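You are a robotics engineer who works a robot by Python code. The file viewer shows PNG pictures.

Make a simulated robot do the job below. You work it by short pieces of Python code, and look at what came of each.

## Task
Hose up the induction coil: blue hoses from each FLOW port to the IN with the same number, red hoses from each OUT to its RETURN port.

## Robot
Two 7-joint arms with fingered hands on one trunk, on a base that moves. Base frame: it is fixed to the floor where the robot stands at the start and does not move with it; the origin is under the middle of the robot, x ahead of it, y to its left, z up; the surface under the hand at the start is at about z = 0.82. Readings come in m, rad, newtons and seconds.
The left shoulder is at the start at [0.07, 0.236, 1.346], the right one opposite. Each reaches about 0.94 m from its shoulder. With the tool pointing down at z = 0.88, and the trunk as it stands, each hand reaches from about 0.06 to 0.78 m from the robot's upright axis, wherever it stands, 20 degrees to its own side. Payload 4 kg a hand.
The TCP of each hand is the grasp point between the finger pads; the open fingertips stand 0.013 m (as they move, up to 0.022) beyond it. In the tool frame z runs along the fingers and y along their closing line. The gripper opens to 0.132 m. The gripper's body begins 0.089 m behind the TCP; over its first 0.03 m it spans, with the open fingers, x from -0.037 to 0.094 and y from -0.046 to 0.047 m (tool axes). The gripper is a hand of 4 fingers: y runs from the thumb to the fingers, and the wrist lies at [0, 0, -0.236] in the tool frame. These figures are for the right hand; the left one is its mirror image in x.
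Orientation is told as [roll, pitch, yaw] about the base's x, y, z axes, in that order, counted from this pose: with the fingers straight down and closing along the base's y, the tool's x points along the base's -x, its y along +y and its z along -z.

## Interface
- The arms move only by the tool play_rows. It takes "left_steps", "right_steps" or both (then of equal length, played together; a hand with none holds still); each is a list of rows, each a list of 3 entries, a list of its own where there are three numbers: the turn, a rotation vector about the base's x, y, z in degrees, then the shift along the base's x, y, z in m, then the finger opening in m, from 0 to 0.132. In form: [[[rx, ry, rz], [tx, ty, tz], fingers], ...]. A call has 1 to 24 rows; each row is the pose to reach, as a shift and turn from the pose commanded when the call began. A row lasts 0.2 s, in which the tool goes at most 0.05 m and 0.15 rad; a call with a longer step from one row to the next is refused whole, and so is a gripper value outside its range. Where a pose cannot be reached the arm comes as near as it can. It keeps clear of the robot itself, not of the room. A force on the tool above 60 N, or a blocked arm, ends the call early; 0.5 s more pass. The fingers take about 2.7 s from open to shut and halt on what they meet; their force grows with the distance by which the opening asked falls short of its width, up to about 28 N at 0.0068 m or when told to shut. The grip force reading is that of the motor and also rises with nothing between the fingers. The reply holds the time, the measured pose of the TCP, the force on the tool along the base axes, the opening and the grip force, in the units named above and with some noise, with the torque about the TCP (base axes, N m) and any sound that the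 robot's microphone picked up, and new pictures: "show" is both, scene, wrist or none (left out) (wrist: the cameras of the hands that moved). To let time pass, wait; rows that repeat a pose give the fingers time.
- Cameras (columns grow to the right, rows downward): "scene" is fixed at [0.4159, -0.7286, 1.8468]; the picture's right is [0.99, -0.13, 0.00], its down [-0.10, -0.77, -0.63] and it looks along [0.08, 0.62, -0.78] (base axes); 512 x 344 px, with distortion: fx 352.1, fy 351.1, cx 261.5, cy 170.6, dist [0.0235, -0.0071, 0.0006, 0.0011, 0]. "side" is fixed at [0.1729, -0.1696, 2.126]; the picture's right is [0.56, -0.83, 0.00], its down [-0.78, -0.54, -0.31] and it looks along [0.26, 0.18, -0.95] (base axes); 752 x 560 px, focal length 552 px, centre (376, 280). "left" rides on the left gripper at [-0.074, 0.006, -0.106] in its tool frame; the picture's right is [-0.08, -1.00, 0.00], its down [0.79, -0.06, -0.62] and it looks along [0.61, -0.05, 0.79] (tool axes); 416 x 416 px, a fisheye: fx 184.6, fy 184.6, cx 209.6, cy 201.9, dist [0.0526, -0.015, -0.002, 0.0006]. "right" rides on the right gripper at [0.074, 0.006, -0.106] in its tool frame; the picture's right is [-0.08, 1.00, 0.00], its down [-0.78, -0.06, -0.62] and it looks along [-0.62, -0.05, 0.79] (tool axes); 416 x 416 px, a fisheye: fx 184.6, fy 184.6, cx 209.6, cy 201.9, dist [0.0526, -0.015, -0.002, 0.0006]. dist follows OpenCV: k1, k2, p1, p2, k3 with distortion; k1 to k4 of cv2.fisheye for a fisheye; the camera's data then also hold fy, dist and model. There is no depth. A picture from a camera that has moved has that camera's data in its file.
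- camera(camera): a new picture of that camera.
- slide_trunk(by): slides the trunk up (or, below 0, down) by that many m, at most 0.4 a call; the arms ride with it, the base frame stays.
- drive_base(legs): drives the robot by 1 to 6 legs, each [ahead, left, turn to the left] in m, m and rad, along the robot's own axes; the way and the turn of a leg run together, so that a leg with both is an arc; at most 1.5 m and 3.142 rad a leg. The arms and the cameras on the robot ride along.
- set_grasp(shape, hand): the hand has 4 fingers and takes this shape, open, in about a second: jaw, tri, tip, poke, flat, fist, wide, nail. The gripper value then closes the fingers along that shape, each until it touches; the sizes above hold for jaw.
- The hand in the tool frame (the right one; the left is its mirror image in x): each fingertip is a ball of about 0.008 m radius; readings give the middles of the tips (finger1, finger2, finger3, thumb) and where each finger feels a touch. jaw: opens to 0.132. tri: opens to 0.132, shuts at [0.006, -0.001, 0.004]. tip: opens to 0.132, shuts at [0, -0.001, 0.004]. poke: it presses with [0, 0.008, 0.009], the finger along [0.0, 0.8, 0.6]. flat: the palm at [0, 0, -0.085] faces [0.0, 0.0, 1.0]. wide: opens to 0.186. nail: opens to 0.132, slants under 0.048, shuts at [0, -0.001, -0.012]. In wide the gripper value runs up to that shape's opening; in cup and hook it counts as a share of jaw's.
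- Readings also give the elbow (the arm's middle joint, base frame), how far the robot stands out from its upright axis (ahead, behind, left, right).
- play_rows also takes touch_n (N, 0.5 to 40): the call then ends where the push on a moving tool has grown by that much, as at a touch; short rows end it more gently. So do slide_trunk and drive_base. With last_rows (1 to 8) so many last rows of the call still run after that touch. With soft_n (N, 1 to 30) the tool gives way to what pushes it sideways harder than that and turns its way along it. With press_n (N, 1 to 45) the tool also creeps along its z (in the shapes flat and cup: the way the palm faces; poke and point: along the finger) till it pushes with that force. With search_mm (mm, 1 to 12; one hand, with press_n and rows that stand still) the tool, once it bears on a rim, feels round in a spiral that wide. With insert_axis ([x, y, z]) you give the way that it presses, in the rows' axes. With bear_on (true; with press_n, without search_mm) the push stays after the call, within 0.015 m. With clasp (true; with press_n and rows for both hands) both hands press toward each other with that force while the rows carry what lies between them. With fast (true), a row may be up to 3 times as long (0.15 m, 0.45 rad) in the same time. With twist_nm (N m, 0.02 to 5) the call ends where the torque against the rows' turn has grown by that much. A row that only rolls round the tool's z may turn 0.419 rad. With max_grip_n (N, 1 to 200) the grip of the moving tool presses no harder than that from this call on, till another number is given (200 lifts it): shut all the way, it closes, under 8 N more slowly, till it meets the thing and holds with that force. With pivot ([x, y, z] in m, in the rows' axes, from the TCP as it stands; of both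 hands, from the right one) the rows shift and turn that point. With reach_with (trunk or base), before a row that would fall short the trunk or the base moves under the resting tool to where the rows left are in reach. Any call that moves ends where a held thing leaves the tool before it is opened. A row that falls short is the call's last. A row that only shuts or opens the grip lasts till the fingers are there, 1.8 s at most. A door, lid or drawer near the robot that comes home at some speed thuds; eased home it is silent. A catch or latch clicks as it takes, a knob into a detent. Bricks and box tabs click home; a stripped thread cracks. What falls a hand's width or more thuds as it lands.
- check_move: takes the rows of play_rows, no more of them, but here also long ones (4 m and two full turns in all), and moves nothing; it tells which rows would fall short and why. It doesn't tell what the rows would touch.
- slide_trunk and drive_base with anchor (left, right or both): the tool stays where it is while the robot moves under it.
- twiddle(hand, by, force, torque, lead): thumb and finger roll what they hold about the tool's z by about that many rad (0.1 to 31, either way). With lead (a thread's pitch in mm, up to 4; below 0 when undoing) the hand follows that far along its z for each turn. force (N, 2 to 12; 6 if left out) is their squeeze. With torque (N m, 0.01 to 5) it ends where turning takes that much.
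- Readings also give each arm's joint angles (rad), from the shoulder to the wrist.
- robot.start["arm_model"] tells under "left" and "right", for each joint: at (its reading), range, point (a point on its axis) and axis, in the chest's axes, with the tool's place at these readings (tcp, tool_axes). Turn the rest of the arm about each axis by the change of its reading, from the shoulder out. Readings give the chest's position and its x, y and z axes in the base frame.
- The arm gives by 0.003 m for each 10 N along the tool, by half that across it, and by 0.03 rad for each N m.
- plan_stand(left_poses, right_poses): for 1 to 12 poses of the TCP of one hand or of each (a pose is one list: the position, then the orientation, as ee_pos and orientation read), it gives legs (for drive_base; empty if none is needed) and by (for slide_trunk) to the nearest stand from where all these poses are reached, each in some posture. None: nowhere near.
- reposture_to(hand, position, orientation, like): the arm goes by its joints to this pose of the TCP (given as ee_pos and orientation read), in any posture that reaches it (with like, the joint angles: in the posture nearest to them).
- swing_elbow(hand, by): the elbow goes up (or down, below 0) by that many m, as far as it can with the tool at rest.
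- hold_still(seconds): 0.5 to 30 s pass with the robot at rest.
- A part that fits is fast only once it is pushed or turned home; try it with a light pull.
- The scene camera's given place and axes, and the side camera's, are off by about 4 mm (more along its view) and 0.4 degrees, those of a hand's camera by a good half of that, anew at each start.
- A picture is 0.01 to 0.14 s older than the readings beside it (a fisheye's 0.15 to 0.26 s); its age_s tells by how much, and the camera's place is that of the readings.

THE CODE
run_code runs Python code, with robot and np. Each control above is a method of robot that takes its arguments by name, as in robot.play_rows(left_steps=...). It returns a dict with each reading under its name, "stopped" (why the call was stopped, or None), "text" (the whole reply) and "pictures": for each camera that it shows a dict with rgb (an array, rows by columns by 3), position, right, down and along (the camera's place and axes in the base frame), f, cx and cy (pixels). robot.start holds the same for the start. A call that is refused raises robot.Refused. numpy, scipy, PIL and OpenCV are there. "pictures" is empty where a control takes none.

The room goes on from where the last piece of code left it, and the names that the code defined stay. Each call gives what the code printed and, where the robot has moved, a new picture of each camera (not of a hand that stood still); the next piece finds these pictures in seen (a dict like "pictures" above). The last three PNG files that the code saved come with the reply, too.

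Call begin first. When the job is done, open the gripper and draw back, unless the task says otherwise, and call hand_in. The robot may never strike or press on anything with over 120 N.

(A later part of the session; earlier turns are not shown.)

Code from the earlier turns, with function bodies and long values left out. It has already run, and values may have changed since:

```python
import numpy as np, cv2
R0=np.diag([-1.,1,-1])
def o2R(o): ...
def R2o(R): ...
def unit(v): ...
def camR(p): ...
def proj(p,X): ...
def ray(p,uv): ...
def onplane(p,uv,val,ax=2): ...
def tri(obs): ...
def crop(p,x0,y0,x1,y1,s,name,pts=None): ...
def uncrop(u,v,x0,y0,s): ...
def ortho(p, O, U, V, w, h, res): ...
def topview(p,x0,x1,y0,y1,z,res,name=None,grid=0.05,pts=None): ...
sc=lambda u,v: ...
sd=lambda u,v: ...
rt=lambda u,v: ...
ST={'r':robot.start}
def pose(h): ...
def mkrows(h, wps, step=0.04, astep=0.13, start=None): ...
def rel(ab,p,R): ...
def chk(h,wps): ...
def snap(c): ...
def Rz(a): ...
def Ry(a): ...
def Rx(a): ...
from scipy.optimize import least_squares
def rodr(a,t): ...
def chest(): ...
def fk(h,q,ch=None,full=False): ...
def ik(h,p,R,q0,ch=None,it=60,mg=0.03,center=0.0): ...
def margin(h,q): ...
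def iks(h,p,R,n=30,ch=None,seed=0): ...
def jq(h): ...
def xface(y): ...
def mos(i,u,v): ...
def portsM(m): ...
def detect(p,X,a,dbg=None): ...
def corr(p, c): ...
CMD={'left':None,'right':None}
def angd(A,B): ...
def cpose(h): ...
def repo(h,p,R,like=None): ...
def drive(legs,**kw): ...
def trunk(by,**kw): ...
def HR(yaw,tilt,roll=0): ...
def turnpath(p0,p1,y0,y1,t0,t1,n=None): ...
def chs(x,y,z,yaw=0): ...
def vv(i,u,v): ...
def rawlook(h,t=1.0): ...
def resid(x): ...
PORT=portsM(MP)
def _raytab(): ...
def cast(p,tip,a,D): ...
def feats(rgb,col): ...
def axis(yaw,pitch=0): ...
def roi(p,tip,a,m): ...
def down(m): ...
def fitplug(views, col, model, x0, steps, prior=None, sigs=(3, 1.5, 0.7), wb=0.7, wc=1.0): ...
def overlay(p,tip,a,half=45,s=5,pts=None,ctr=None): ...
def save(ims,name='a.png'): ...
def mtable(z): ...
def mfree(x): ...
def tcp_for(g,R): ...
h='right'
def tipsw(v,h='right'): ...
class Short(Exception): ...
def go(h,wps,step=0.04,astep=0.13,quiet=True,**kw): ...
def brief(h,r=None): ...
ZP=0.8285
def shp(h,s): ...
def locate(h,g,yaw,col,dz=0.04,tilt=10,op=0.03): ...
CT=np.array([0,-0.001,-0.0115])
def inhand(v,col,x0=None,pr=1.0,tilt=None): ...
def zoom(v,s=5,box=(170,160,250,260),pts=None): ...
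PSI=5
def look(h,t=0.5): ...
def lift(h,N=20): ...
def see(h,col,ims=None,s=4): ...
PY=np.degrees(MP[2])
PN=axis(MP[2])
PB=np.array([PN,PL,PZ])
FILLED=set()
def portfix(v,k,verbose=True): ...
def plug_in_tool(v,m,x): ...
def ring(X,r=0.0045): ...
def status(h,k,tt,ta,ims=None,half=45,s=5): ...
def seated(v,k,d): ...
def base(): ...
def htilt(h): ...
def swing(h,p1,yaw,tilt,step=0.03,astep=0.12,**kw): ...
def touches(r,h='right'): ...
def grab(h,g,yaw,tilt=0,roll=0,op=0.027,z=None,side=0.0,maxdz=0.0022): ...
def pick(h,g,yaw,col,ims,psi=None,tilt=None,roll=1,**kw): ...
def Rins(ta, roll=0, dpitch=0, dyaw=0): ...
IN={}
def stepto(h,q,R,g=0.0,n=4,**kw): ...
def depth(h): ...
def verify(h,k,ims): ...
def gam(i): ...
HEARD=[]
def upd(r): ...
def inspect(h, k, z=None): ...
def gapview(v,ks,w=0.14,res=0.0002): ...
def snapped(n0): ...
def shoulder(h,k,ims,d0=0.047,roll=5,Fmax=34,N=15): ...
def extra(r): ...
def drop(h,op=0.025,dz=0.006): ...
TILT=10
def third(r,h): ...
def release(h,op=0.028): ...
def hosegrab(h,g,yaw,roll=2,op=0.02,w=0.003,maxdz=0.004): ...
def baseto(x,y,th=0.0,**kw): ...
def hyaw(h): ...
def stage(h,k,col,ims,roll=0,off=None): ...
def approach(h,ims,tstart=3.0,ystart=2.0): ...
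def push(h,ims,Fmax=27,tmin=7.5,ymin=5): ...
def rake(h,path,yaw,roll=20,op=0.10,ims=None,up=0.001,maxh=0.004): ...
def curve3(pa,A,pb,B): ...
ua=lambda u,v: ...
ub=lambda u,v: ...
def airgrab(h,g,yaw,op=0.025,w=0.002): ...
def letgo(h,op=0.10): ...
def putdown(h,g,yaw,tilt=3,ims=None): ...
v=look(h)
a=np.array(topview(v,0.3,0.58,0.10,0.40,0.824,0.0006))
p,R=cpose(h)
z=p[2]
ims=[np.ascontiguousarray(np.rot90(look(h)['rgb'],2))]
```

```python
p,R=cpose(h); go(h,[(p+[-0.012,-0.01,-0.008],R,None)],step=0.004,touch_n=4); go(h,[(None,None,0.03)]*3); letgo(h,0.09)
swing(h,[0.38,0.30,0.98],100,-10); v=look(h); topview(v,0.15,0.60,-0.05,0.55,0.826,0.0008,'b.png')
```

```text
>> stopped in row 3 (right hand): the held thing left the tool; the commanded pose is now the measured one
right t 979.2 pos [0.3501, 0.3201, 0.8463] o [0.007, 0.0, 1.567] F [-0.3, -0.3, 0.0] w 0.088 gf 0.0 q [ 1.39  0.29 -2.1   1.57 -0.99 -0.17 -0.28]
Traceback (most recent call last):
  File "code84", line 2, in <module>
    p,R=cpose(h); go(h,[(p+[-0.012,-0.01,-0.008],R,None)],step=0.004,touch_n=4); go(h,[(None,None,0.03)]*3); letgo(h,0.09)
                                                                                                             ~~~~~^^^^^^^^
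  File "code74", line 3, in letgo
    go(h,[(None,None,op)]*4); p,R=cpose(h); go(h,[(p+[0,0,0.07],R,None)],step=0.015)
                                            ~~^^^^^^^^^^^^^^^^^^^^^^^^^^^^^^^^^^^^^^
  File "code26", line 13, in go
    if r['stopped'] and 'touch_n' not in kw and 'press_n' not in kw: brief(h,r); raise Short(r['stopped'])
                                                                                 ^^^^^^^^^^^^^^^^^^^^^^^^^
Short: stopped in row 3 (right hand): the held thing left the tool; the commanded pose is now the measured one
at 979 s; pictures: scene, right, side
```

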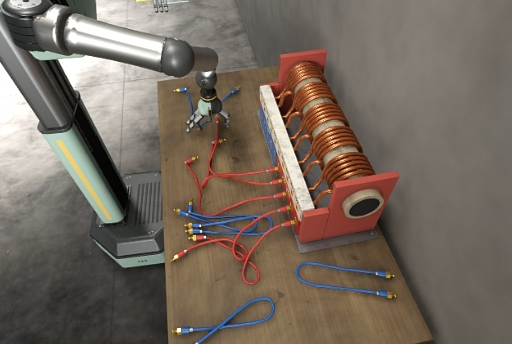

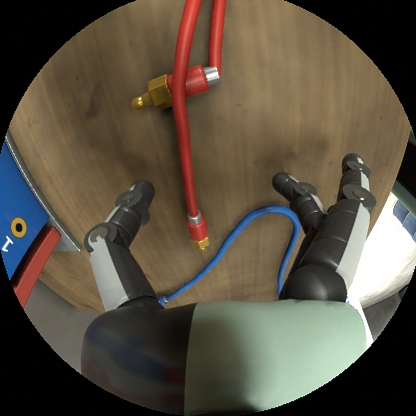

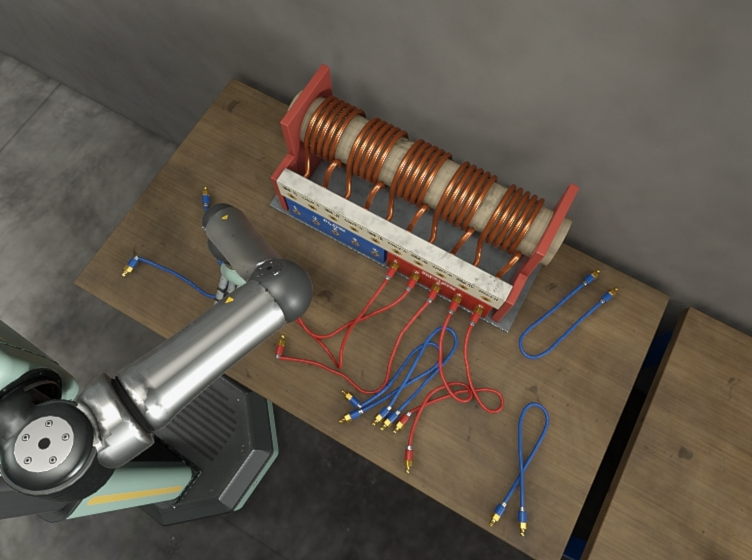

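```python
def letgo(h,op=0.10):
    try: go(h,[(None,None,op)]*4)
    except Short: go(h,[(None,None,op)]*3)
    p,R=cpose(h)
    try: go(h,[(p+[0,0,0.07],R,None)],step=0.015)
    except Short: go(h,[(p+[0,0,0.07],R,None)],step=0.015)
p,R=cpose(h); go(h,[(p+[0,0,0.13],R,0.12)]); swing(h,[0.32,0.22,0.98],180,0)
baseto(-0.11,0.03,0)
swing(h,[0.27,-0.14,0.95],180,-15); v=look(h); topview(v,0.13,0.50,-0.40,0.10,0.826,0.0005,'b.png')
```

```text
base [-0.1069, 0.0343, 0.006] None
at 988 s; pictures: scene, right, left, side, b.png
```

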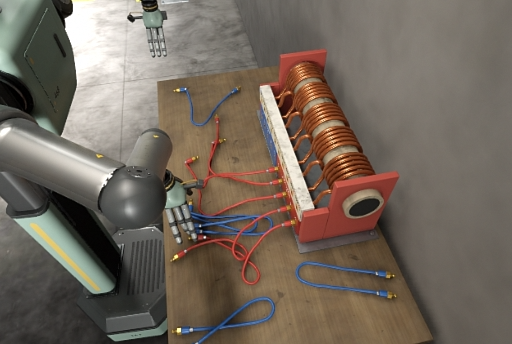

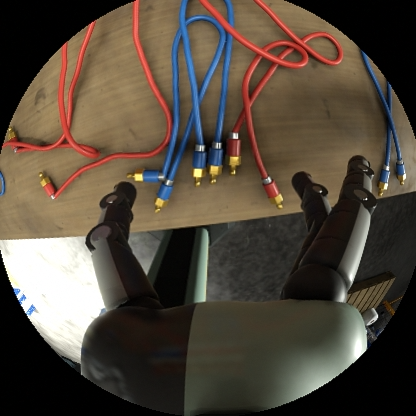

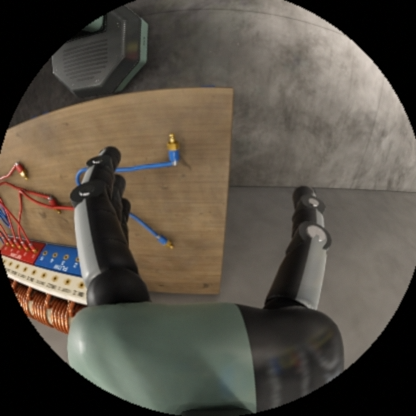

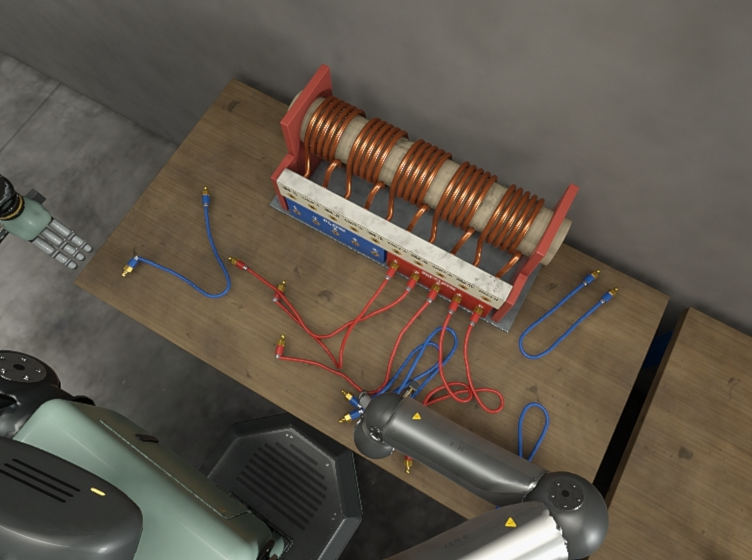

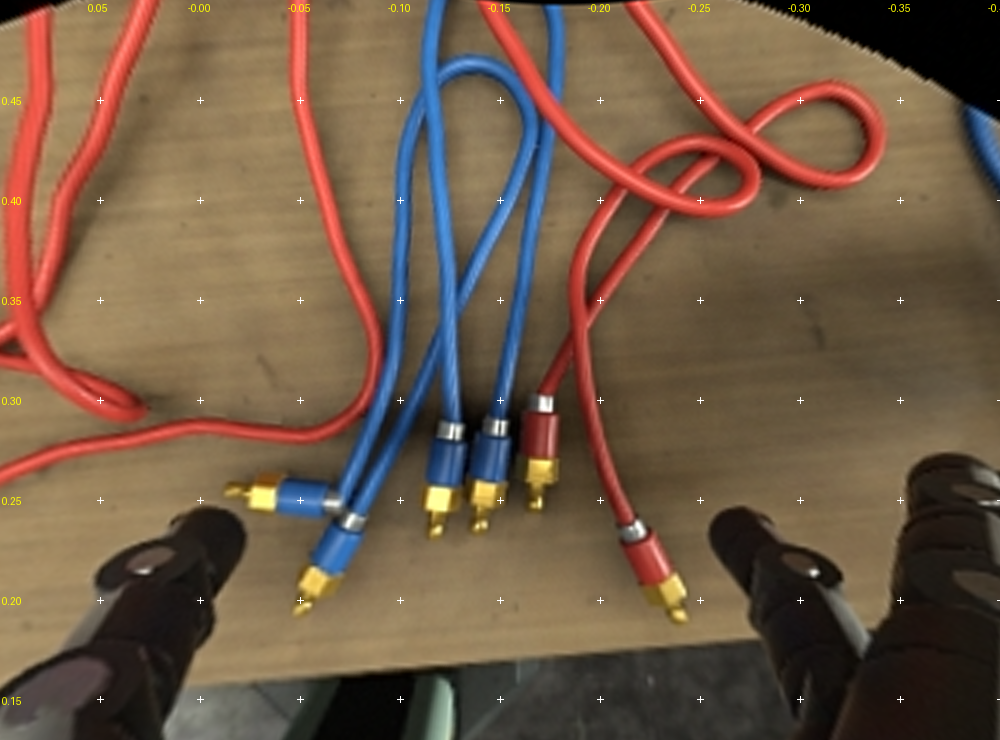

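```python
def regrasp(h,g,yaw,ds,col,ims,psi=None,tilt=None):
    # set the held plug down at g, keep it caged, measure it and pinch it again at the rear of its sleeve
    psi=PSI if psi is None else psi; tilt=TILT if tilt is None else tilt
    R=HR(yaw,3,2); p=tcp_for([g[0],g[1],ZP],R)
    swing(h,p+[0,0,0.035],yaw,3,step=0.015); go(h,[(p+[0,0,0.02],R,None)],max_grip_n=5)
    go(h,[(p+[0,0,0.001],R,None)],step=0.004,touch_n=5)
    try: go(h,[(None,None,0.028)]*3)
    except Short: go(h,[(None,None,0.028)]*3)
    return cagepick(h,np.array(g)-ds*axis(np.radians(yaw))[:2],yaw,col,ims,psi,tilt)
def cagepick(h,g,yaw,col,ims,psi,tilt):
    v=look(h); best=None
    for dy in (0,-15,15):
        x,c=fitplug([v],col,mtable(ZP),[g[0],g[1],np.radians(yaw+dy)],[.0005,.0005,.02],sigs=(4,2,0.8))
        if best is None or c<best[1]: best=(x,c)
    x,c=best; print('  caged',x[:2],np.degrees(x[2]).round(1),round(c)); ims.append(overlay(v,*mtable(ZP)(x),half=40,s=4))
    if np.linalg.norm(x[:2]-g)>0.02: raise Short('far off')
    dd=cpose(h)[0]-v['tcp'][0]; R=HR(np.degrees(x[2])+psi,tilt,1.5); p=tcp_for([x[0],x[1],ZP],R)+[dd[0],dd[1],0]
    go(h,[(p+[0,0,0.004],R,0.028)]*2,step=0.005,astep=0.06); go(h,[(p+[0,0,-0.006],R,None)],step=0.003,touch_n=3)
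    p1,R1=cpose(h); r=go(h,[([p[0],p[1],p1[2]],R,None)]*3,press_n=3,insert_axis=[0,0,-1]); v=look(h); dz=v['tcp'][0][2]-p[2]; print('  down at dz',round(dz*1000,1),touches(r,h))
    if dz>0.0025: ims.append(np.ascontiguousarray(np.rot90(v['rgb'],2))); raise Short('not down')
    p1,R1=cpose(h); r=go(h,[(p1,R1,0.0)]*3,press_n=3,insert_axis=[0,0,-1],max_grip_n=5); print('  shut w',r[h+'_grip_width'])
    lift(h); return see(h,col,ims)
ims=[]
try:
    GS=0.032
    v,xa,m=pick(h,[0.2205,-0.065],148,'b',ims,psi=14,tilt=3,roll=1.5,op=0.028)
    GS=0.043
    swing(h,[0.215,-0.02,0.86],150,3,step=0.01)
    regrasp(h,[0.205,0.025],130,0.011,'b',ims)
finally: GS=0.043; save(ims)
```

```text
located [ 0.2241 -0.0654] 150.4 cost 181
   >> stopped in row 9 (right hand): touch
  down at dz -0.3 ['right_touch: [-, [0.0064, 0.0171, -0.003], -, [0.001, -0.0233, -0.0034]]']
  shut w 0.0193 ['right_touch: [[0.0236, 0.0983, -0.0015], [0.0014, 0.0095, -0.0128], -, [-0.001, -0.0139, -0.0117]]']
  held w 0.0124 gf 20.2
  in hand [ 1.1 -0.9 -0.4] [-4.5 18.1] 185
  caged [0.2103 0.0161] 130.5 226
   >> stopped in row 4 (right hand): touch
  down at dz 0.4 ['right_touch: [-, -, -, [0.007, -0.0164, -0.0041]]']
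  shut w 0.0171
  held w 0.0149 gf 9.3
  in hand [-0.  -1.1 -0.1] [-4.   0.8] 259
at 1017 s; pictures: scene, right, side, a.png
```

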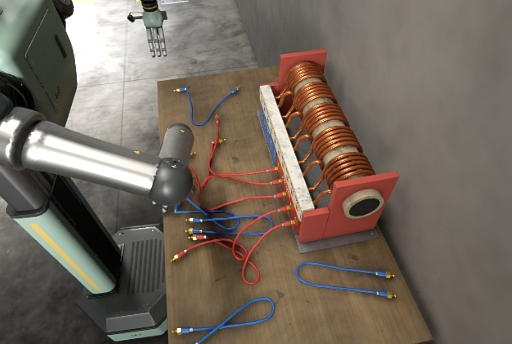

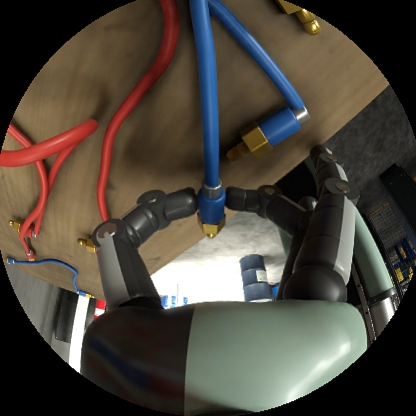

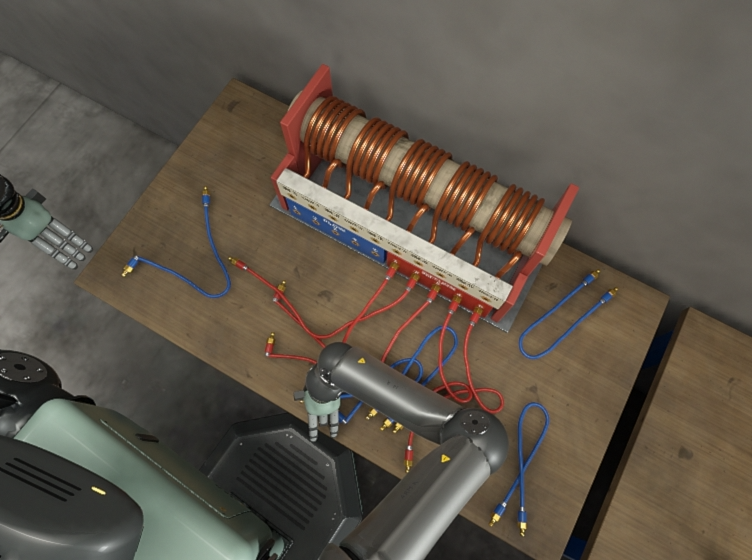

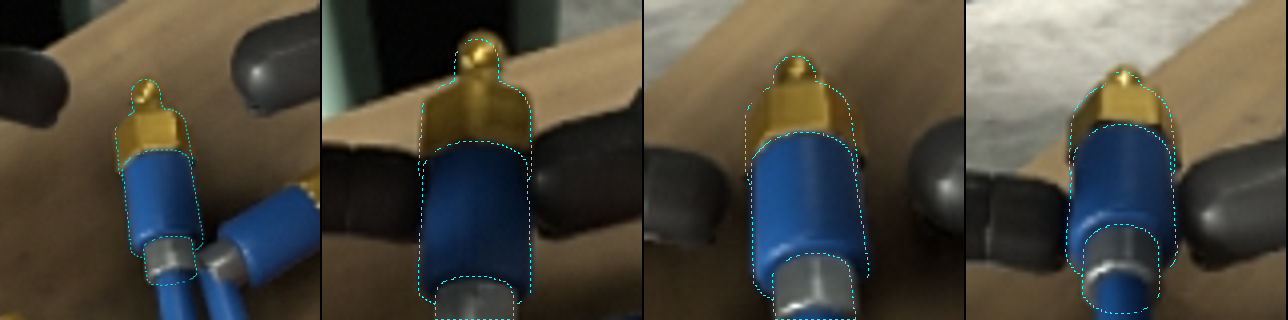

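```python
ims=[]
swing(h,[0.25,0.02,0.92],130,10,step=0.012); go(h,[(None,None,0.0)]*3,max_grip_n=22); print(ST['r']['right_grip_force'])
swing(h,[0.33,-0.02,1.0],100,10,step=0.015)
baseto(-0.11,0.22,0)
swing(h,[0.38,0.14,1.0],10,10,step=0.015,astep=0.08,quiet=False)
see(h,'b',ims); ims.append(np.array(crop(snap('scene'),150,100,320,290,4,None))); save(ims)
```

```text
22.1
base [-0.1133, 0.2199, 0.003] None
right t 1028.7 pos [0.3788, 0.1393, 1.0004] o [-0.007, -0.177, 0.178] F [-0.6, 0.4, -0.9] w 0.0116 gf 22.0 q [ 1.57  0.45 -1.86  1.9  -1.25 -0.27  1.26]
  in hand [-1.8 -0.6  0.3] [-1.   9.9] 467
at 1030 s; pictures: scene, right, left, side, a.png
```

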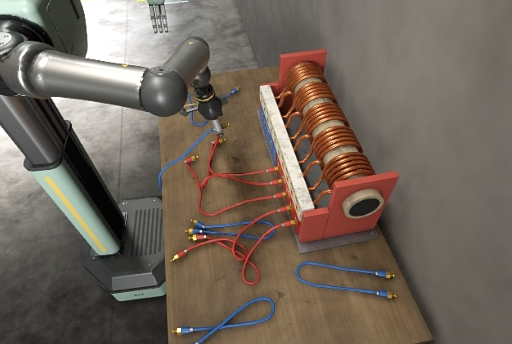

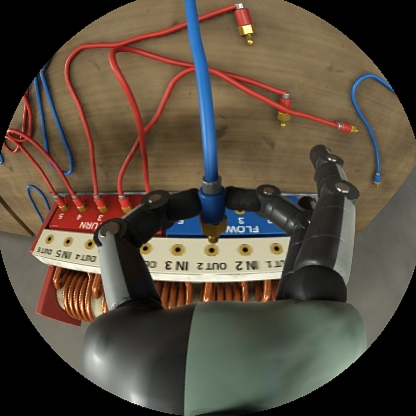

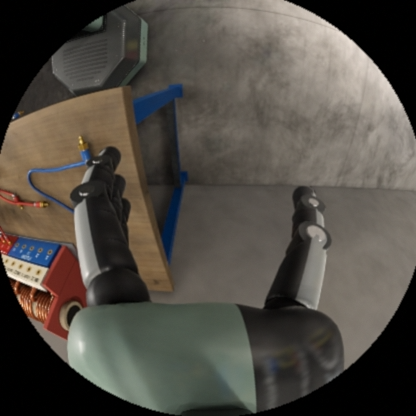

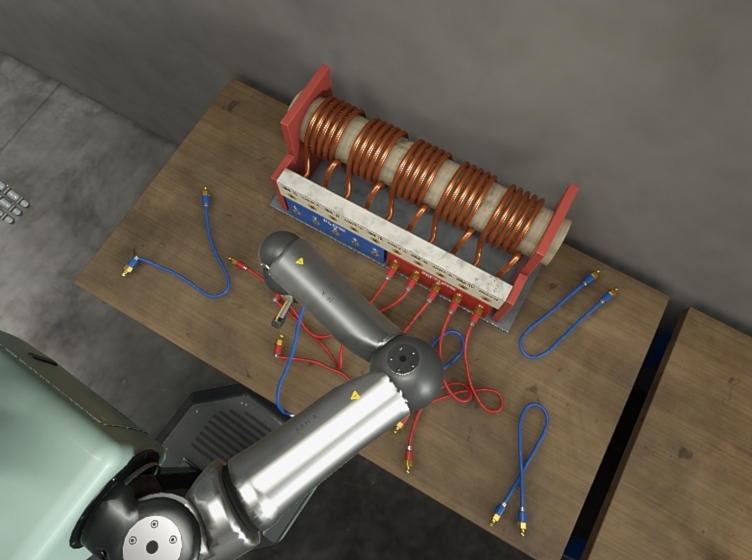

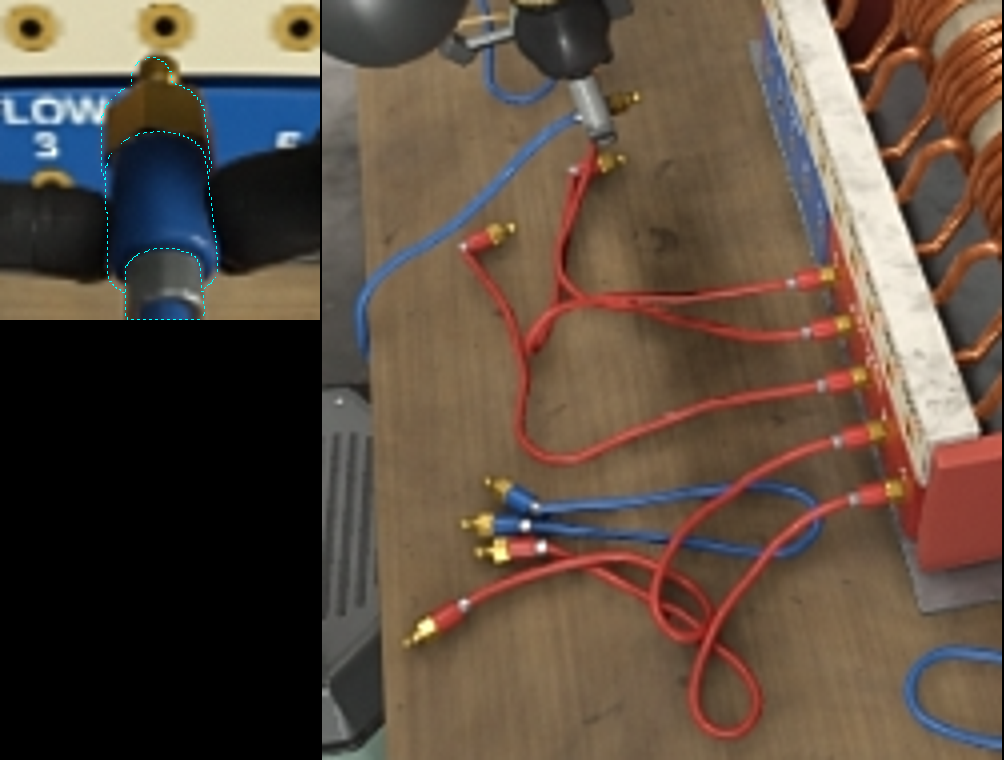

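```python
ims=[]
try:
    stage(h,4,'b',ims); approach(h,ims); ok=push(h,ims)
    if ok:
        release(h); swing(h,[0.44,0.10,0.97],PY,5); swing(h,[0.20,0.04,0.97],170,-15); v=look(h); topview(v,0.0,0.45,-0.25,0.30,0.826,0.0008,'b.png')
finally: save(ims)
```

```text
in hand [-1.3 -1.7 -0.4] [-3.1  5.4] 247
  hand yaw,tilt [3.8 4.6] -> [3.8 4.6]
  ports [1, 3, 16] shift(n,l,z) mm [ 0.5 -0.2  0.6] res 0.5
  tip-port (n,l,z) mm [-15.9  -0.8  -1.2] axis [1.    0.01  0.004] F [-0.8 -0.3 -0.6] ee-cam [-0.7  0.4 -0.2] cmd-cam [0.4 0.9 0.8]
  ports [1, 3, 16] shift(n,l,z) mm [ 0.2 -0.5  0.4] res 0.21
  tip-port (n,l,z) mm [-5.3  0.5 -0.3] axis [1.    0.01  0.007] F [-0.9 -0.4 -0.3] ee-cam [-0.  -0.   0.7] cmd-cam [0.9 0.7 0.9]
   ## heard: snap
   -2:-1/0/-1 1:-1/0/-0 3:-1/0/-1 5:-4/1/-0 7:-5/0/-1 9:-6/-0/-1 11:-6/-0/-1 14:-8/-0/-1 16:-12/-1/-1 18:-15/-1/1 20:-18/-0/1 21:-20/-1/-0 23:-20/-0/-0 T [0.07, -0.27, 0.04] gf 27.6 3rd
  depth [17.1 -0.3  0.3] snap True
  released [ 0.   0.  -0.4] [0.3 4.6 1.2] 0.0287 ['right_touch: [-, -, -, [0.0008, -0.0529, -0.0133]]']
at 1070 s; pictures: scene, right, side, b.png, a.png
```

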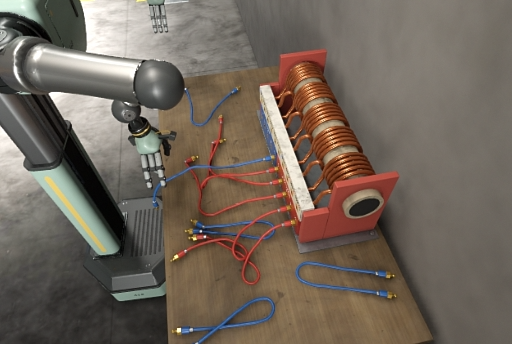

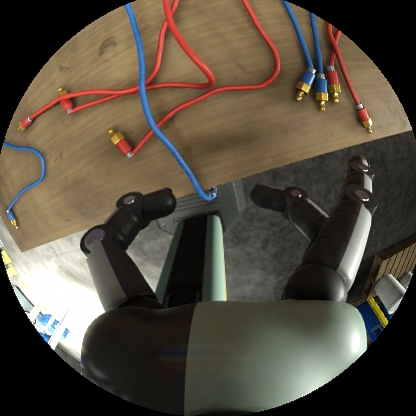

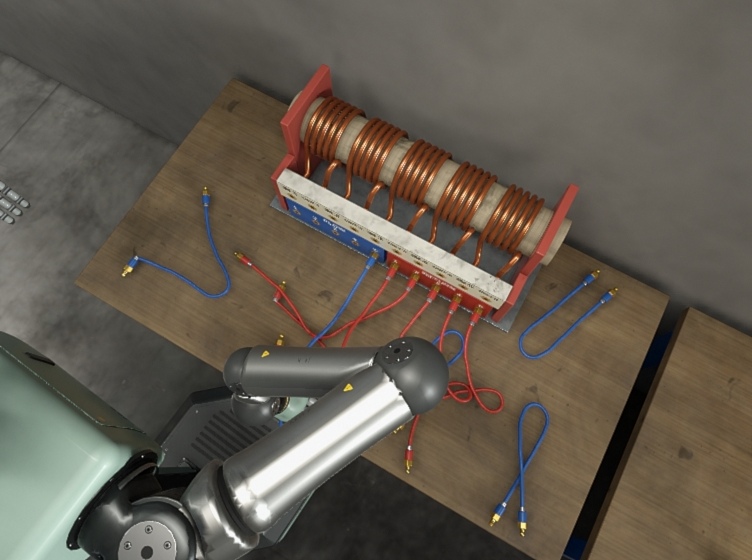

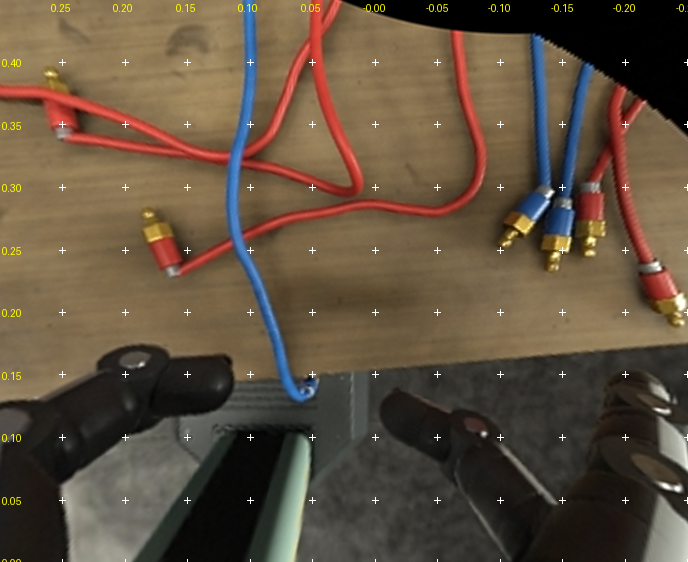

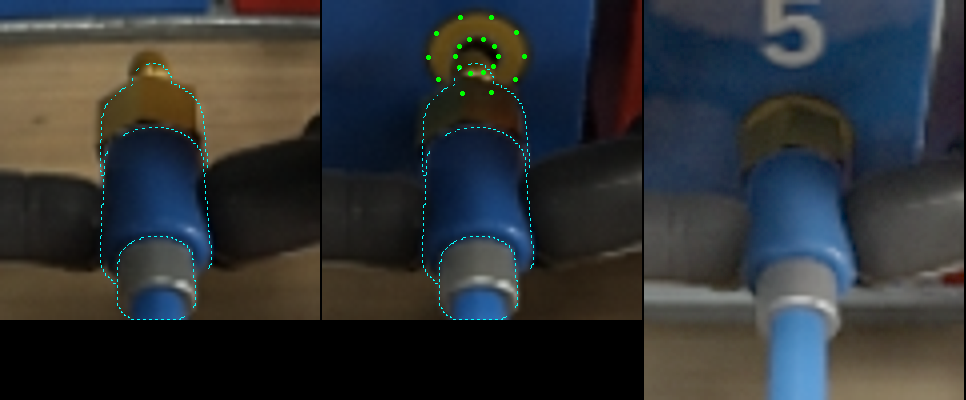

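```python
def feats(rgb,col):
    im=rgb.astype(np.float32); R,G,B=im[...,0],im[...,1],im[...,2]
    if col=='r': c=np.clip(((R-np.maximum(G,B))/(R+10)-0.27)/0.17,0,1)
    else: c=np.clip(((B-R)/(B+10)-0.08)/0.3,0,1)
    y=np.clip(((G-B)/(G+8)-0.39)/0.12,0,1); y=np.maximum(y,np.clip((G-205)/25,0,1)*np.clip((G-B-45)/20,0,1))
    return c*(1-0.8*y*(col=='r')),y
def HP(psi,t,roll=0): return Rz(PY)@Rx(roll)@Rz(psi)@Ry(-t)@R0
def Rins(ta,roll=0,dyaw=0.7):
    x=least_squares(lambda x:(Rz(x[0])@Ry(-x[1])@R0@ta)[1:]-np.radians([dyaw,0]),[3,7]).x; return HP(x[0],x[1],roll),x
def stage(h,k,col,ims,roll=0,off=None):
    off=([-0.10,0,0.0] if k<10 else [-0.032,0.028,0.055]) if off is None else off
    R=HR(PY+3,8,0); tt=np.array([-0.0435,-0.003,-0.007]); q=PORT[k]+PB.T@off-R@tt
    p,_=cpose(h); mid=q+[0,0,max(0,min(0.04,p[2]-q[2]))]-PN*(0.01 if k<10 else 0.03)
    swing(h,mid,PY+3,8,step=0.02); go(h,[(q,R,None)],step=0.02,max_grip_n=22)
    v,xa,m=see(h,col,ims); tt,ta=plug_in_tool(v,m,xa); IN.update(tt=tt,ta=ta,k=k,col=col,roll=roll); return xa
def approach(h,ims,tstart=3.0,ystart=2.0):
    k,tt,ta=IN['k'],IN['tt'],IN['ta']; _,x=Rins(ta); x0=x.copy()
    x=np.array([max(x[0],min(ystart,x[0]+4)),max(x[1],min(tstart,x[1]+8) if k<10 else min(-8,x[1]+8))]); RI=HP(x[0],x[1],IN['roll']); IN['RI']=RI; IN['x']=x; print('  hand yaw,tilt',x0.round(1),'->',x.round(1))
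    go(h,[(PORT[k]-PN*(0.022 if k<10 else 0.035)-RI@tt+[0,0,0.0 if k<10 else 0.02],RI,None),(PORT[k]-PN*0.015-RI@tt,RI,None)],step=0.012,astep=0.08)
    e,v=status(h,k,tt,ta)
    p,R=cpose(h); go(h,[(p-PB.T@(e-[-0.005,0,-0.0005]),RI,None)]*2,step=0.005)
    e,v=status(h,k,tt,ta,ims,half=40,s=4); p,R=cpose(h); IN['P0']=p-PB.T@(e-[0,0,-0.0005]); IN['e']=e
def push(h,ims,Fmax=27,tmin=7.5,ymin=5):
    P0,RI=IN['P0'],IN['RI']; cpose(h); off=np.zeros(3); n0=len(HEARD); log=[]
    x=IN['x']; x2=np.array([max(x[0],ymin),max(x[1],tmin if IN['k']<10 else -2)])
    a=RI@IN['ta']; cor=(a-PN*(a@PN))*0.043
    for dd in [-0.002,0.001,0.003,0.005,0.007,0.009,0.011,0.0135]+list(np.arange(0.016,0.0315,0.0018)):
        t=np.clip((dd-0.005)/0.0085,0,1); t1=np.clip((dd-0.005)/0.006,0,1); y=x+(x2-x)*t; R=HP(y[0],y[1],IN['roll']); q=P0+PN*dd+off+RI@CT-R@CT+t1*cor
        F,r=stepto(h,q,R,max_grip_n=200 if dd>0.012 else 18)
        if dd>0.002: off=off+PB.T@np.array([0,F[1],F[2]+0.5])*0.00010
        log.append('%.0f:%.0f/%.0f/%.0f'%(dd*1000,*F))
        if dd<=0.003 and F[0]<-5.5:
            e,v,d=depth(h); print('  blocked at',(e*1000).round(1),log,r[h+'_torque']); ims.append(gam(zoom(v,4))); raise Short('blocked')
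        if snapped(n0) or F[0]<-Fmax or (third(r,h) and dd>0.012 and np.hypot(r[h+'_torque'][2],r[h+'_torque'][1]+0.012*-F[0])>0.35) or abs(r[h+'_torque'][1])>0.65: break
    print('  ',' '.join(log),'T',r[h+'_torque'],'gf',r[h+'_grip_force'],'3rd' if third(r,h) else '')
    if snapped(n0) and F[0]>-10: F,r=stepto(h,q+PN*0.001,R)
    e,v,d=depth(h); print('  depth',(e*1000).round(1),'snap',snapped(n0)); ims.append(gam(zoom(v,4))); IN['F']=F; IN['depth']=e[0]
    return snapped(n0)
def release(h,op=0.028):
    q,R=CMD[h]; q=q+PN*(IN['F'][0]+1)*0.00042; up=-R[:,2]; up=unit(up-PN*(up@PN))
    F,r=stepto(h,q,R,max_grip_n=8); F2,r=stepto(h,q,R,op,n=3); print('  released',F.round(1),F2.round(1),r[h+'_grip_width'],touches(r,h))
    go(h,[(q-PN*0.003+up*0.012,R,None),(q-PN*0.008+up*0.022,R,None)],step=0.008); go(h,[(q-PN*0.012+up*0.035,R,0.04)],step=0.01); r=go(h,[(q-PN*0.025+up*0.06,R,0.08)]*2,step=0.01); FILLED.add(IN['k'])
    if touches(r,h): print('  STILL TOUCHING',touches(r,h))
ims=[]
try:
    swing(h,[0.25,0.05,0.98],190,0); baseto(-0.11,-0.07,0)
    v,xa,m=pick(h,[0.225,-0.222],208,'r',ims,roll=1.5)
    swing(h,[0.27,-0.21,0.93],200,10,step=0.012); go(h,[(None,None,0.0)]*3,max_grip_n=22); print(ST['r']['right_grip_force'])
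    swing(h,[0.36,-0.19,1.02],180,10,step=0.015); swing(h,[0.40,-0.19,1.03],10,10,step=0.015,astep=0.08)
    baseto(-0.11,0.08,0)
    stage(h,17,'r',ims); approach(h,ims)
finally: save(ims)
```

```text
base [-0.1079, -0.0678, 0.001] None
located [ 0.2262 -0.2198] 206.6 cost 165
   >> stopped in row 10 (right hand): touch
  down at dz 1.3 ['right_touch: [-, -, -, [0.0058, -0.0182, -0.0036]]']
  shut w 0.0156 ['right_touch: [[0.0233, 0.0984, -0.0022], [0.0003, 0.0081, -0.0123], -, [-0.0009, -0.0106, -0.0154]]']
  held w 0.014 gf 9.2
  in hand [ 0.3 -1.7  0.6] [-4.4 -2.5] 201
10.0
base [-0.1125, 0.0787, 0.002] None
  in hand [-3.3 -2.7  0.9] [-0.7  7.9] 416
  hand yaw,tilt [1.4 2.1] -> [2.  2.1]
  ports [14, 16, 17, 18] shift(n,l,z) mm [-0.9 -0.5  0.5] res 0.1
  tip-port (n,l,z) mm [-16.    0.1  -0.4] axis [1.    0.021 0.002] F [-0.   0.2 -0.4] ee-cam [ 1.3 -0.3 -0.8] cmd-cam [1.9 0.3 0. ]
  ports [14] shift(n,l,z) mm [-0.2 -0.  -0.4] res 0.01
  tip-port (n,l,z) mm [-4.1  0.4 -1.6] axis [1.    0.019 0.001] F [-0.4  0.1 -0.4] ee-cam [-0.5 -0.5  0.4] cmd-cam [ 0.3 -0.7  1.9]
at 1110 s; pictures: scene, right, left, side, a.png
```

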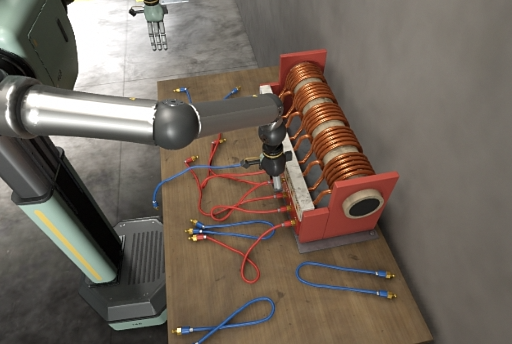

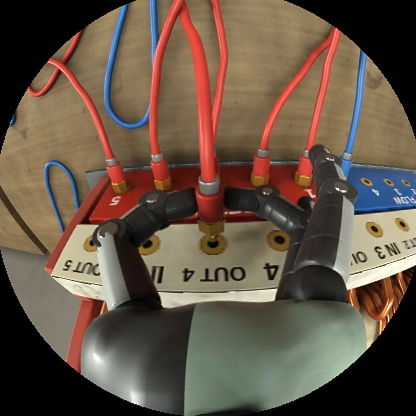

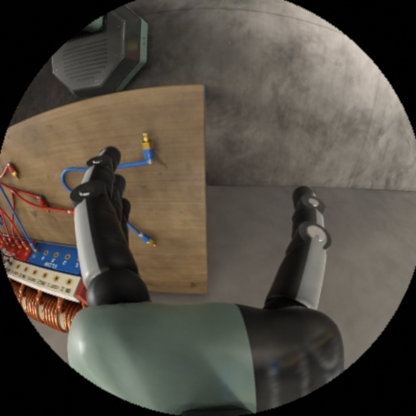

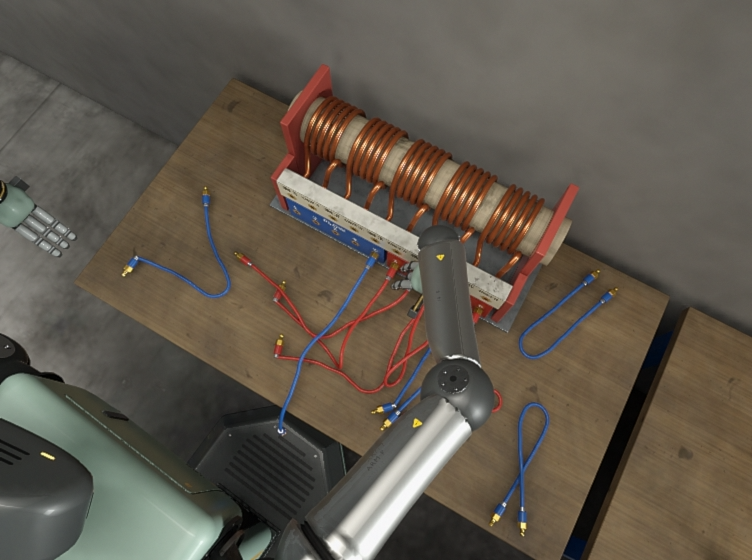

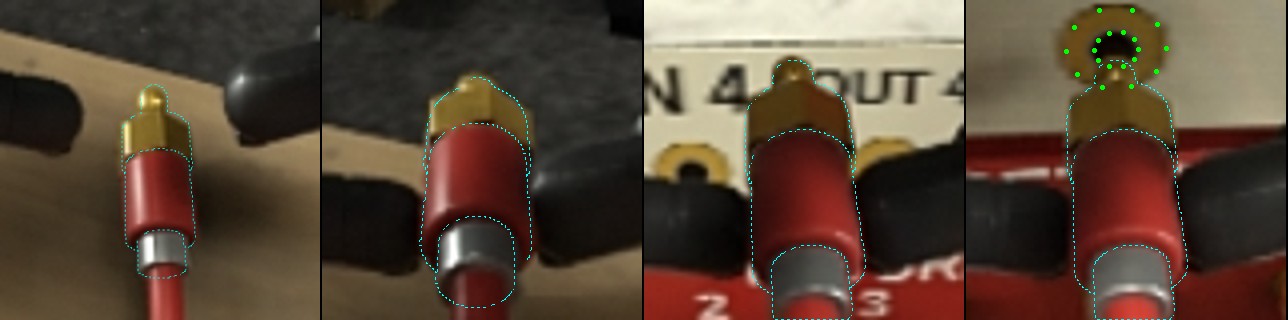

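```python
ims=[]; ok=push(h,ims); print('ok',ok)
if ok: release(h)
save(ims)
```

```text
-2:-0/0/-1 1:0/-0/-0 3:0/0/-0 5:-1/0/-1 7:-3/0/-1 9:-5/-1/-1 11:-5/-2/-1 14:-7/-2/-1 16:-10/-3/-1 18:-12/-3/-1 20:-15/-2/-2 21:-18/-2/-1 23:-22/-2/-1 25:-23/-2/-1 T [0.13, -0.59, 0.34] gf 28.0 3rd
  depth [16.5  0.5 -1.3] snap False
ok False
at 1123 s; pictures: scene, right, side, a.png
```

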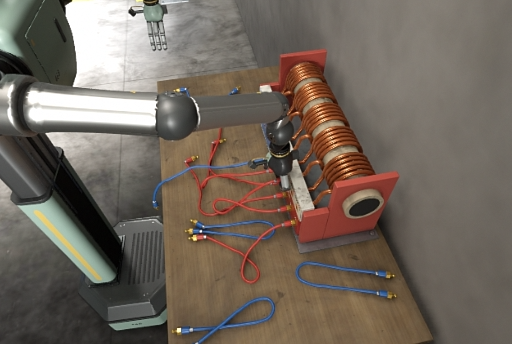

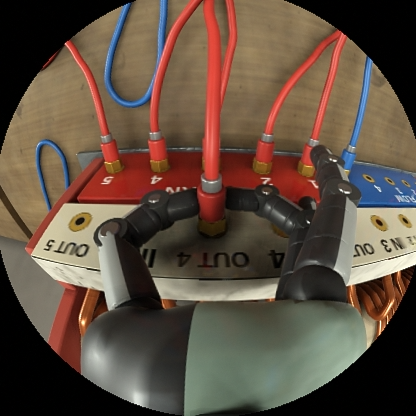

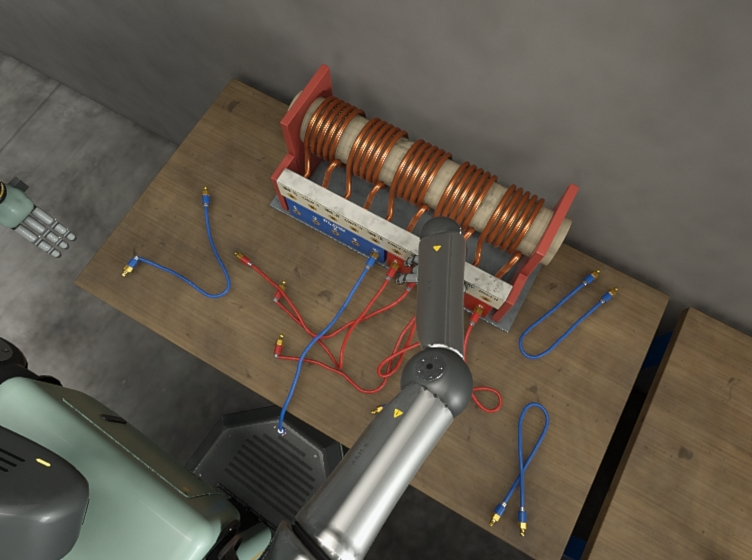

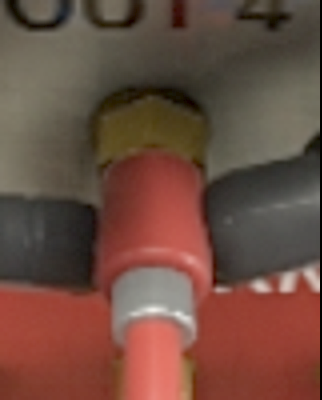

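```python
import inspect as _i
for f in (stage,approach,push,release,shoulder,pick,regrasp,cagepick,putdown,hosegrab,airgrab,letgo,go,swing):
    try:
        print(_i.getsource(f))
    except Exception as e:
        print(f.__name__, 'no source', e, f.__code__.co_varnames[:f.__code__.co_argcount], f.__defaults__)
print(IN)
```

```text
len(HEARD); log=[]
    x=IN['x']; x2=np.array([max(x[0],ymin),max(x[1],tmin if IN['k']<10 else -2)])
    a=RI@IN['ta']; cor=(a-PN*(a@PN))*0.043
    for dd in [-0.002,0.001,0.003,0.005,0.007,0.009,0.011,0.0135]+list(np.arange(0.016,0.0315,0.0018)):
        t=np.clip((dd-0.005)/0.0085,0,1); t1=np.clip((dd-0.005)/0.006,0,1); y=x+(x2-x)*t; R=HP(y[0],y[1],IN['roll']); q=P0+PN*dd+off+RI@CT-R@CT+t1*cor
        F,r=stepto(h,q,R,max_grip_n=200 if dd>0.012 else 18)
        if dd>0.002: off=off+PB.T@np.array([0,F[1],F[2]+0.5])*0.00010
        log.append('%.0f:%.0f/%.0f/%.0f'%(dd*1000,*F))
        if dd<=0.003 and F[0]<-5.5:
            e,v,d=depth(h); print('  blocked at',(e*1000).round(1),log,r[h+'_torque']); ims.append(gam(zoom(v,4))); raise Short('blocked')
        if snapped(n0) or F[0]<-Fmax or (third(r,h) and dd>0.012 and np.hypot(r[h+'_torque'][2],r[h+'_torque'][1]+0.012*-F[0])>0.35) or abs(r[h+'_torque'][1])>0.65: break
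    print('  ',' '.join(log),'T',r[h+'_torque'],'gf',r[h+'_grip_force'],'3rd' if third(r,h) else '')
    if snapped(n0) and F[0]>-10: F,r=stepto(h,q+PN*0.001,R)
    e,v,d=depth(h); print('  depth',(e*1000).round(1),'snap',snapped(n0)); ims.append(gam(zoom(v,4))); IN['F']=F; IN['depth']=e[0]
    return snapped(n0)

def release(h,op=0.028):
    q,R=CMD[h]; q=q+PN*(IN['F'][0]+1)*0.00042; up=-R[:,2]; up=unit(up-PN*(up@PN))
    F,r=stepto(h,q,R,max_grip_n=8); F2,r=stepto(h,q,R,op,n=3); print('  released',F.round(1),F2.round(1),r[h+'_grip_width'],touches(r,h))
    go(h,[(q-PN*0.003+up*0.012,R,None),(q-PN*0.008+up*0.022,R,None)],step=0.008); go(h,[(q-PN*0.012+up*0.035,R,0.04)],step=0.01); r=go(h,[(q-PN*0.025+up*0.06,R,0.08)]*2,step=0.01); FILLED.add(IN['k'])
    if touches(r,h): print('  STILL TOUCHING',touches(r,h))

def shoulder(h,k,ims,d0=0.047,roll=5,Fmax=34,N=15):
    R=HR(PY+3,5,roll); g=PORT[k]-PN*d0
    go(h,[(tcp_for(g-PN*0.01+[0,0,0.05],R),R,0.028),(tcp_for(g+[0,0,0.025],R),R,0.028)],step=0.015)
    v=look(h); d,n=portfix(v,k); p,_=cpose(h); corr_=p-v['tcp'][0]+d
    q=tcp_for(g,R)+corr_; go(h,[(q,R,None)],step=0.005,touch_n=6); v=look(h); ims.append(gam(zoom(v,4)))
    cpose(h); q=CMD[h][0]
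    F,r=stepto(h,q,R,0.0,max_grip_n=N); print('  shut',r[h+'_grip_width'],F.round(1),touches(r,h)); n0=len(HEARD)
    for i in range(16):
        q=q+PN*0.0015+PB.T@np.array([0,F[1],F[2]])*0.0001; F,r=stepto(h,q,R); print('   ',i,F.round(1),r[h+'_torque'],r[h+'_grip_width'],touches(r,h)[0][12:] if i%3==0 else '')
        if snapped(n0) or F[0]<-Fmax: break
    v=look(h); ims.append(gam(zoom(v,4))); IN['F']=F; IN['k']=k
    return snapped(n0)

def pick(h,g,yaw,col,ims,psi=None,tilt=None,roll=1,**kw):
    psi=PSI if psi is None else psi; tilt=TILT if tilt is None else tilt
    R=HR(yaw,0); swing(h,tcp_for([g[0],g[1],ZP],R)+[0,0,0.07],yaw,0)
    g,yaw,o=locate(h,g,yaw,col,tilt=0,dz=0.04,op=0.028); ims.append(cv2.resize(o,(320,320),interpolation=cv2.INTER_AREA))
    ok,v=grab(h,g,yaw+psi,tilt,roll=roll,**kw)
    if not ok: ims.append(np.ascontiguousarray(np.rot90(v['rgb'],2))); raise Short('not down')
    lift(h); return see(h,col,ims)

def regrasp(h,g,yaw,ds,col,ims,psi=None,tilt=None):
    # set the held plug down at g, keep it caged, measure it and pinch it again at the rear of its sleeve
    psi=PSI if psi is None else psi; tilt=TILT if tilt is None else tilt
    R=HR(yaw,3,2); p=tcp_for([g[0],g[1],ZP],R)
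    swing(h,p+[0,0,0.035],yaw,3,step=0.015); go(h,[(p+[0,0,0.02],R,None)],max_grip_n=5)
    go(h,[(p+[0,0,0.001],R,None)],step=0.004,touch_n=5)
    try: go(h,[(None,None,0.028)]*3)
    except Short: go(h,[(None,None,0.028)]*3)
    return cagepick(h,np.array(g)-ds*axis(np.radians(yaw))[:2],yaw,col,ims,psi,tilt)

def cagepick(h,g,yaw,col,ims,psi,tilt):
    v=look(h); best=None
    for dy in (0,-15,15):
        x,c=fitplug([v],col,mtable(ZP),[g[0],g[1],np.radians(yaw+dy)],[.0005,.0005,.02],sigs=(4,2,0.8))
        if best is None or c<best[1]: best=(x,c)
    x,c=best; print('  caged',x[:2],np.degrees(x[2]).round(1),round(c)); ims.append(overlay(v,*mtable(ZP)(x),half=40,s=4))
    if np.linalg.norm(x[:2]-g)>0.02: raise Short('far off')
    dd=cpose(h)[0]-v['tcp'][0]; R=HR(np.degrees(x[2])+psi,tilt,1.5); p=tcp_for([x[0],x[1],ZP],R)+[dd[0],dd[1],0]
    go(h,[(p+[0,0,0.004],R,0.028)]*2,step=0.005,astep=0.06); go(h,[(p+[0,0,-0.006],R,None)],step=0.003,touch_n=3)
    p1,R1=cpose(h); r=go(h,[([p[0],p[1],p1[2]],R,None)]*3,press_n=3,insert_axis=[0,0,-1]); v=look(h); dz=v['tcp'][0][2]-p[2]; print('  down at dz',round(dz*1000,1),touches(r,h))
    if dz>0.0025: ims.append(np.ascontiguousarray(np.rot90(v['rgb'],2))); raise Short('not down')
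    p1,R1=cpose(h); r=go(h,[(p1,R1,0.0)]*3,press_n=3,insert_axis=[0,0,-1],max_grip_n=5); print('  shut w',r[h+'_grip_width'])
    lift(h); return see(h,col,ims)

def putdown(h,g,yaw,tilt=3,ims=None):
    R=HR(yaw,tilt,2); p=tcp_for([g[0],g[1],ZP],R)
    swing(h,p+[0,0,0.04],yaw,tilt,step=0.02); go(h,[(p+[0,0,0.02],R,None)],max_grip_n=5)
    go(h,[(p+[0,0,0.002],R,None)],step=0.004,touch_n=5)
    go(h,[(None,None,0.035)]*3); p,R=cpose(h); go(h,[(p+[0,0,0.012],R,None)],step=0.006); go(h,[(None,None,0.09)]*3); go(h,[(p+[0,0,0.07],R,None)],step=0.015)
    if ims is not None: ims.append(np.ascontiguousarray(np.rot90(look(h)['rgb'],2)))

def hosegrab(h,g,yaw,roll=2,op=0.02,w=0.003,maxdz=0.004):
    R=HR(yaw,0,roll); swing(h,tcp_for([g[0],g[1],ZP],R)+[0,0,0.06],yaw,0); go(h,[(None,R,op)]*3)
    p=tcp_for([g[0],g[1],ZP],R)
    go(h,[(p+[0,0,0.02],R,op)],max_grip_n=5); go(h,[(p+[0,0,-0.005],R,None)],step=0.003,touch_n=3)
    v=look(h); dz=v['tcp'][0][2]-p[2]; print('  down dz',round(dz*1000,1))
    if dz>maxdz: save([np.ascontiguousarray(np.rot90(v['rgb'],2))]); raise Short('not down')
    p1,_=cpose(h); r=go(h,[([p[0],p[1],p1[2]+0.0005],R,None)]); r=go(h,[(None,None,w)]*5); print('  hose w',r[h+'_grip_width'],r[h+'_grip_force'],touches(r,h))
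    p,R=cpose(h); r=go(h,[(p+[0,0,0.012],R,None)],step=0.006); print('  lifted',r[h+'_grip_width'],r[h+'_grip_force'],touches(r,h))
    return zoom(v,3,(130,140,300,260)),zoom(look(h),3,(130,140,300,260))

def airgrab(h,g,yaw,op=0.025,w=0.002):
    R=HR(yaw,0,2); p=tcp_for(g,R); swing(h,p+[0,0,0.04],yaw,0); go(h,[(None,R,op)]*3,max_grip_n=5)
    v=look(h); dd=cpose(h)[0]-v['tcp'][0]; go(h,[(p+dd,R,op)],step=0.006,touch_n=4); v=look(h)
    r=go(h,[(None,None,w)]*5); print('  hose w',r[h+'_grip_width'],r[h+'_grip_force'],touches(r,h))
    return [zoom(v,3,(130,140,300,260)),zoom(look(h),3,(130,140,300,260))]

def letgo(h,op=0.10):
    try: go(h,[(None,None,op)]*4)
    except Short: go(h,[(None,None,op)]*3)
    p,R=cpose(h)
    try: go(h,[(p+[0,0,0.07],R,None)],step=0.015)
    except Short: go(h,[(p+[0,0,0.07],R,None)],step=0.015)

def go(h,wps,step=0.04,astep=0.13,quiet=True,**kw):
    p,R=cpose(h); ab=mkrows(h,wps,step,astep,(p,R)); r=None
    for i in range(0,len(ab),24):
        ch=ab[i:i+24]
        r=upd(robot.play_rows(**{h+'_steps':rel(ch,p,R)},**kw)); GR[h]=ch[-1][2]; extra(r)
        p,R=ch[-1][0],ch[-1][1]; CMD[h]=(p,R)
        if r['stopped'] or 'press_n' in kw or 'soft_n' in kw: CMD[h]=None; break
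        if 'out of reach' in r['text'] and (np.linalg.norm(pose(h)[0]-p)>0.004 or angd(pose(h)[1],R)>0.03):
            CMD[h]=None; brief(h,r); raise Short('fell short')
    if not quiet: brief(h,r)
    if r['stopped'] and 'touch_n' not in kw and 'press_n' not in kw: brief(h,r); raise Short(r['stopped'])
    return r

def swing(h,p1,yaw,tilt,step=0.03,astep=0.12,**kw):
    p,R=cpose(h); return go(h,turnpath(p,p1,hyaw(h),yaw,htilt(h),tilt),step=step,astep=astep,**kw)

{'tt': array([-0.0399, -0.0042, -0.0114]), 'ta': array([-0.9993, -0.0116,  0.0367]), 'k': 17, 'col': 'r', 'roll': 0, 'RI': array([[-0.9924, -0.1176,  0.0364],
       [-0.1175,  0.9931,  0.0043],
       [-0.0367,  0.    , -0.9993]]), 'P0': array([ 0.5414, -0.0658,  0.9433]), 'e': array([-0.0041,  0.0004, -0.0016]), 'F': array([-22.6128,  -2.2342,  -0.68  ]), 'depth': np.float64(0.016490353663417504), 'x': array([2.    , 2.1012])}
at 1123 s; pictures: none, as the robot has not moved
```

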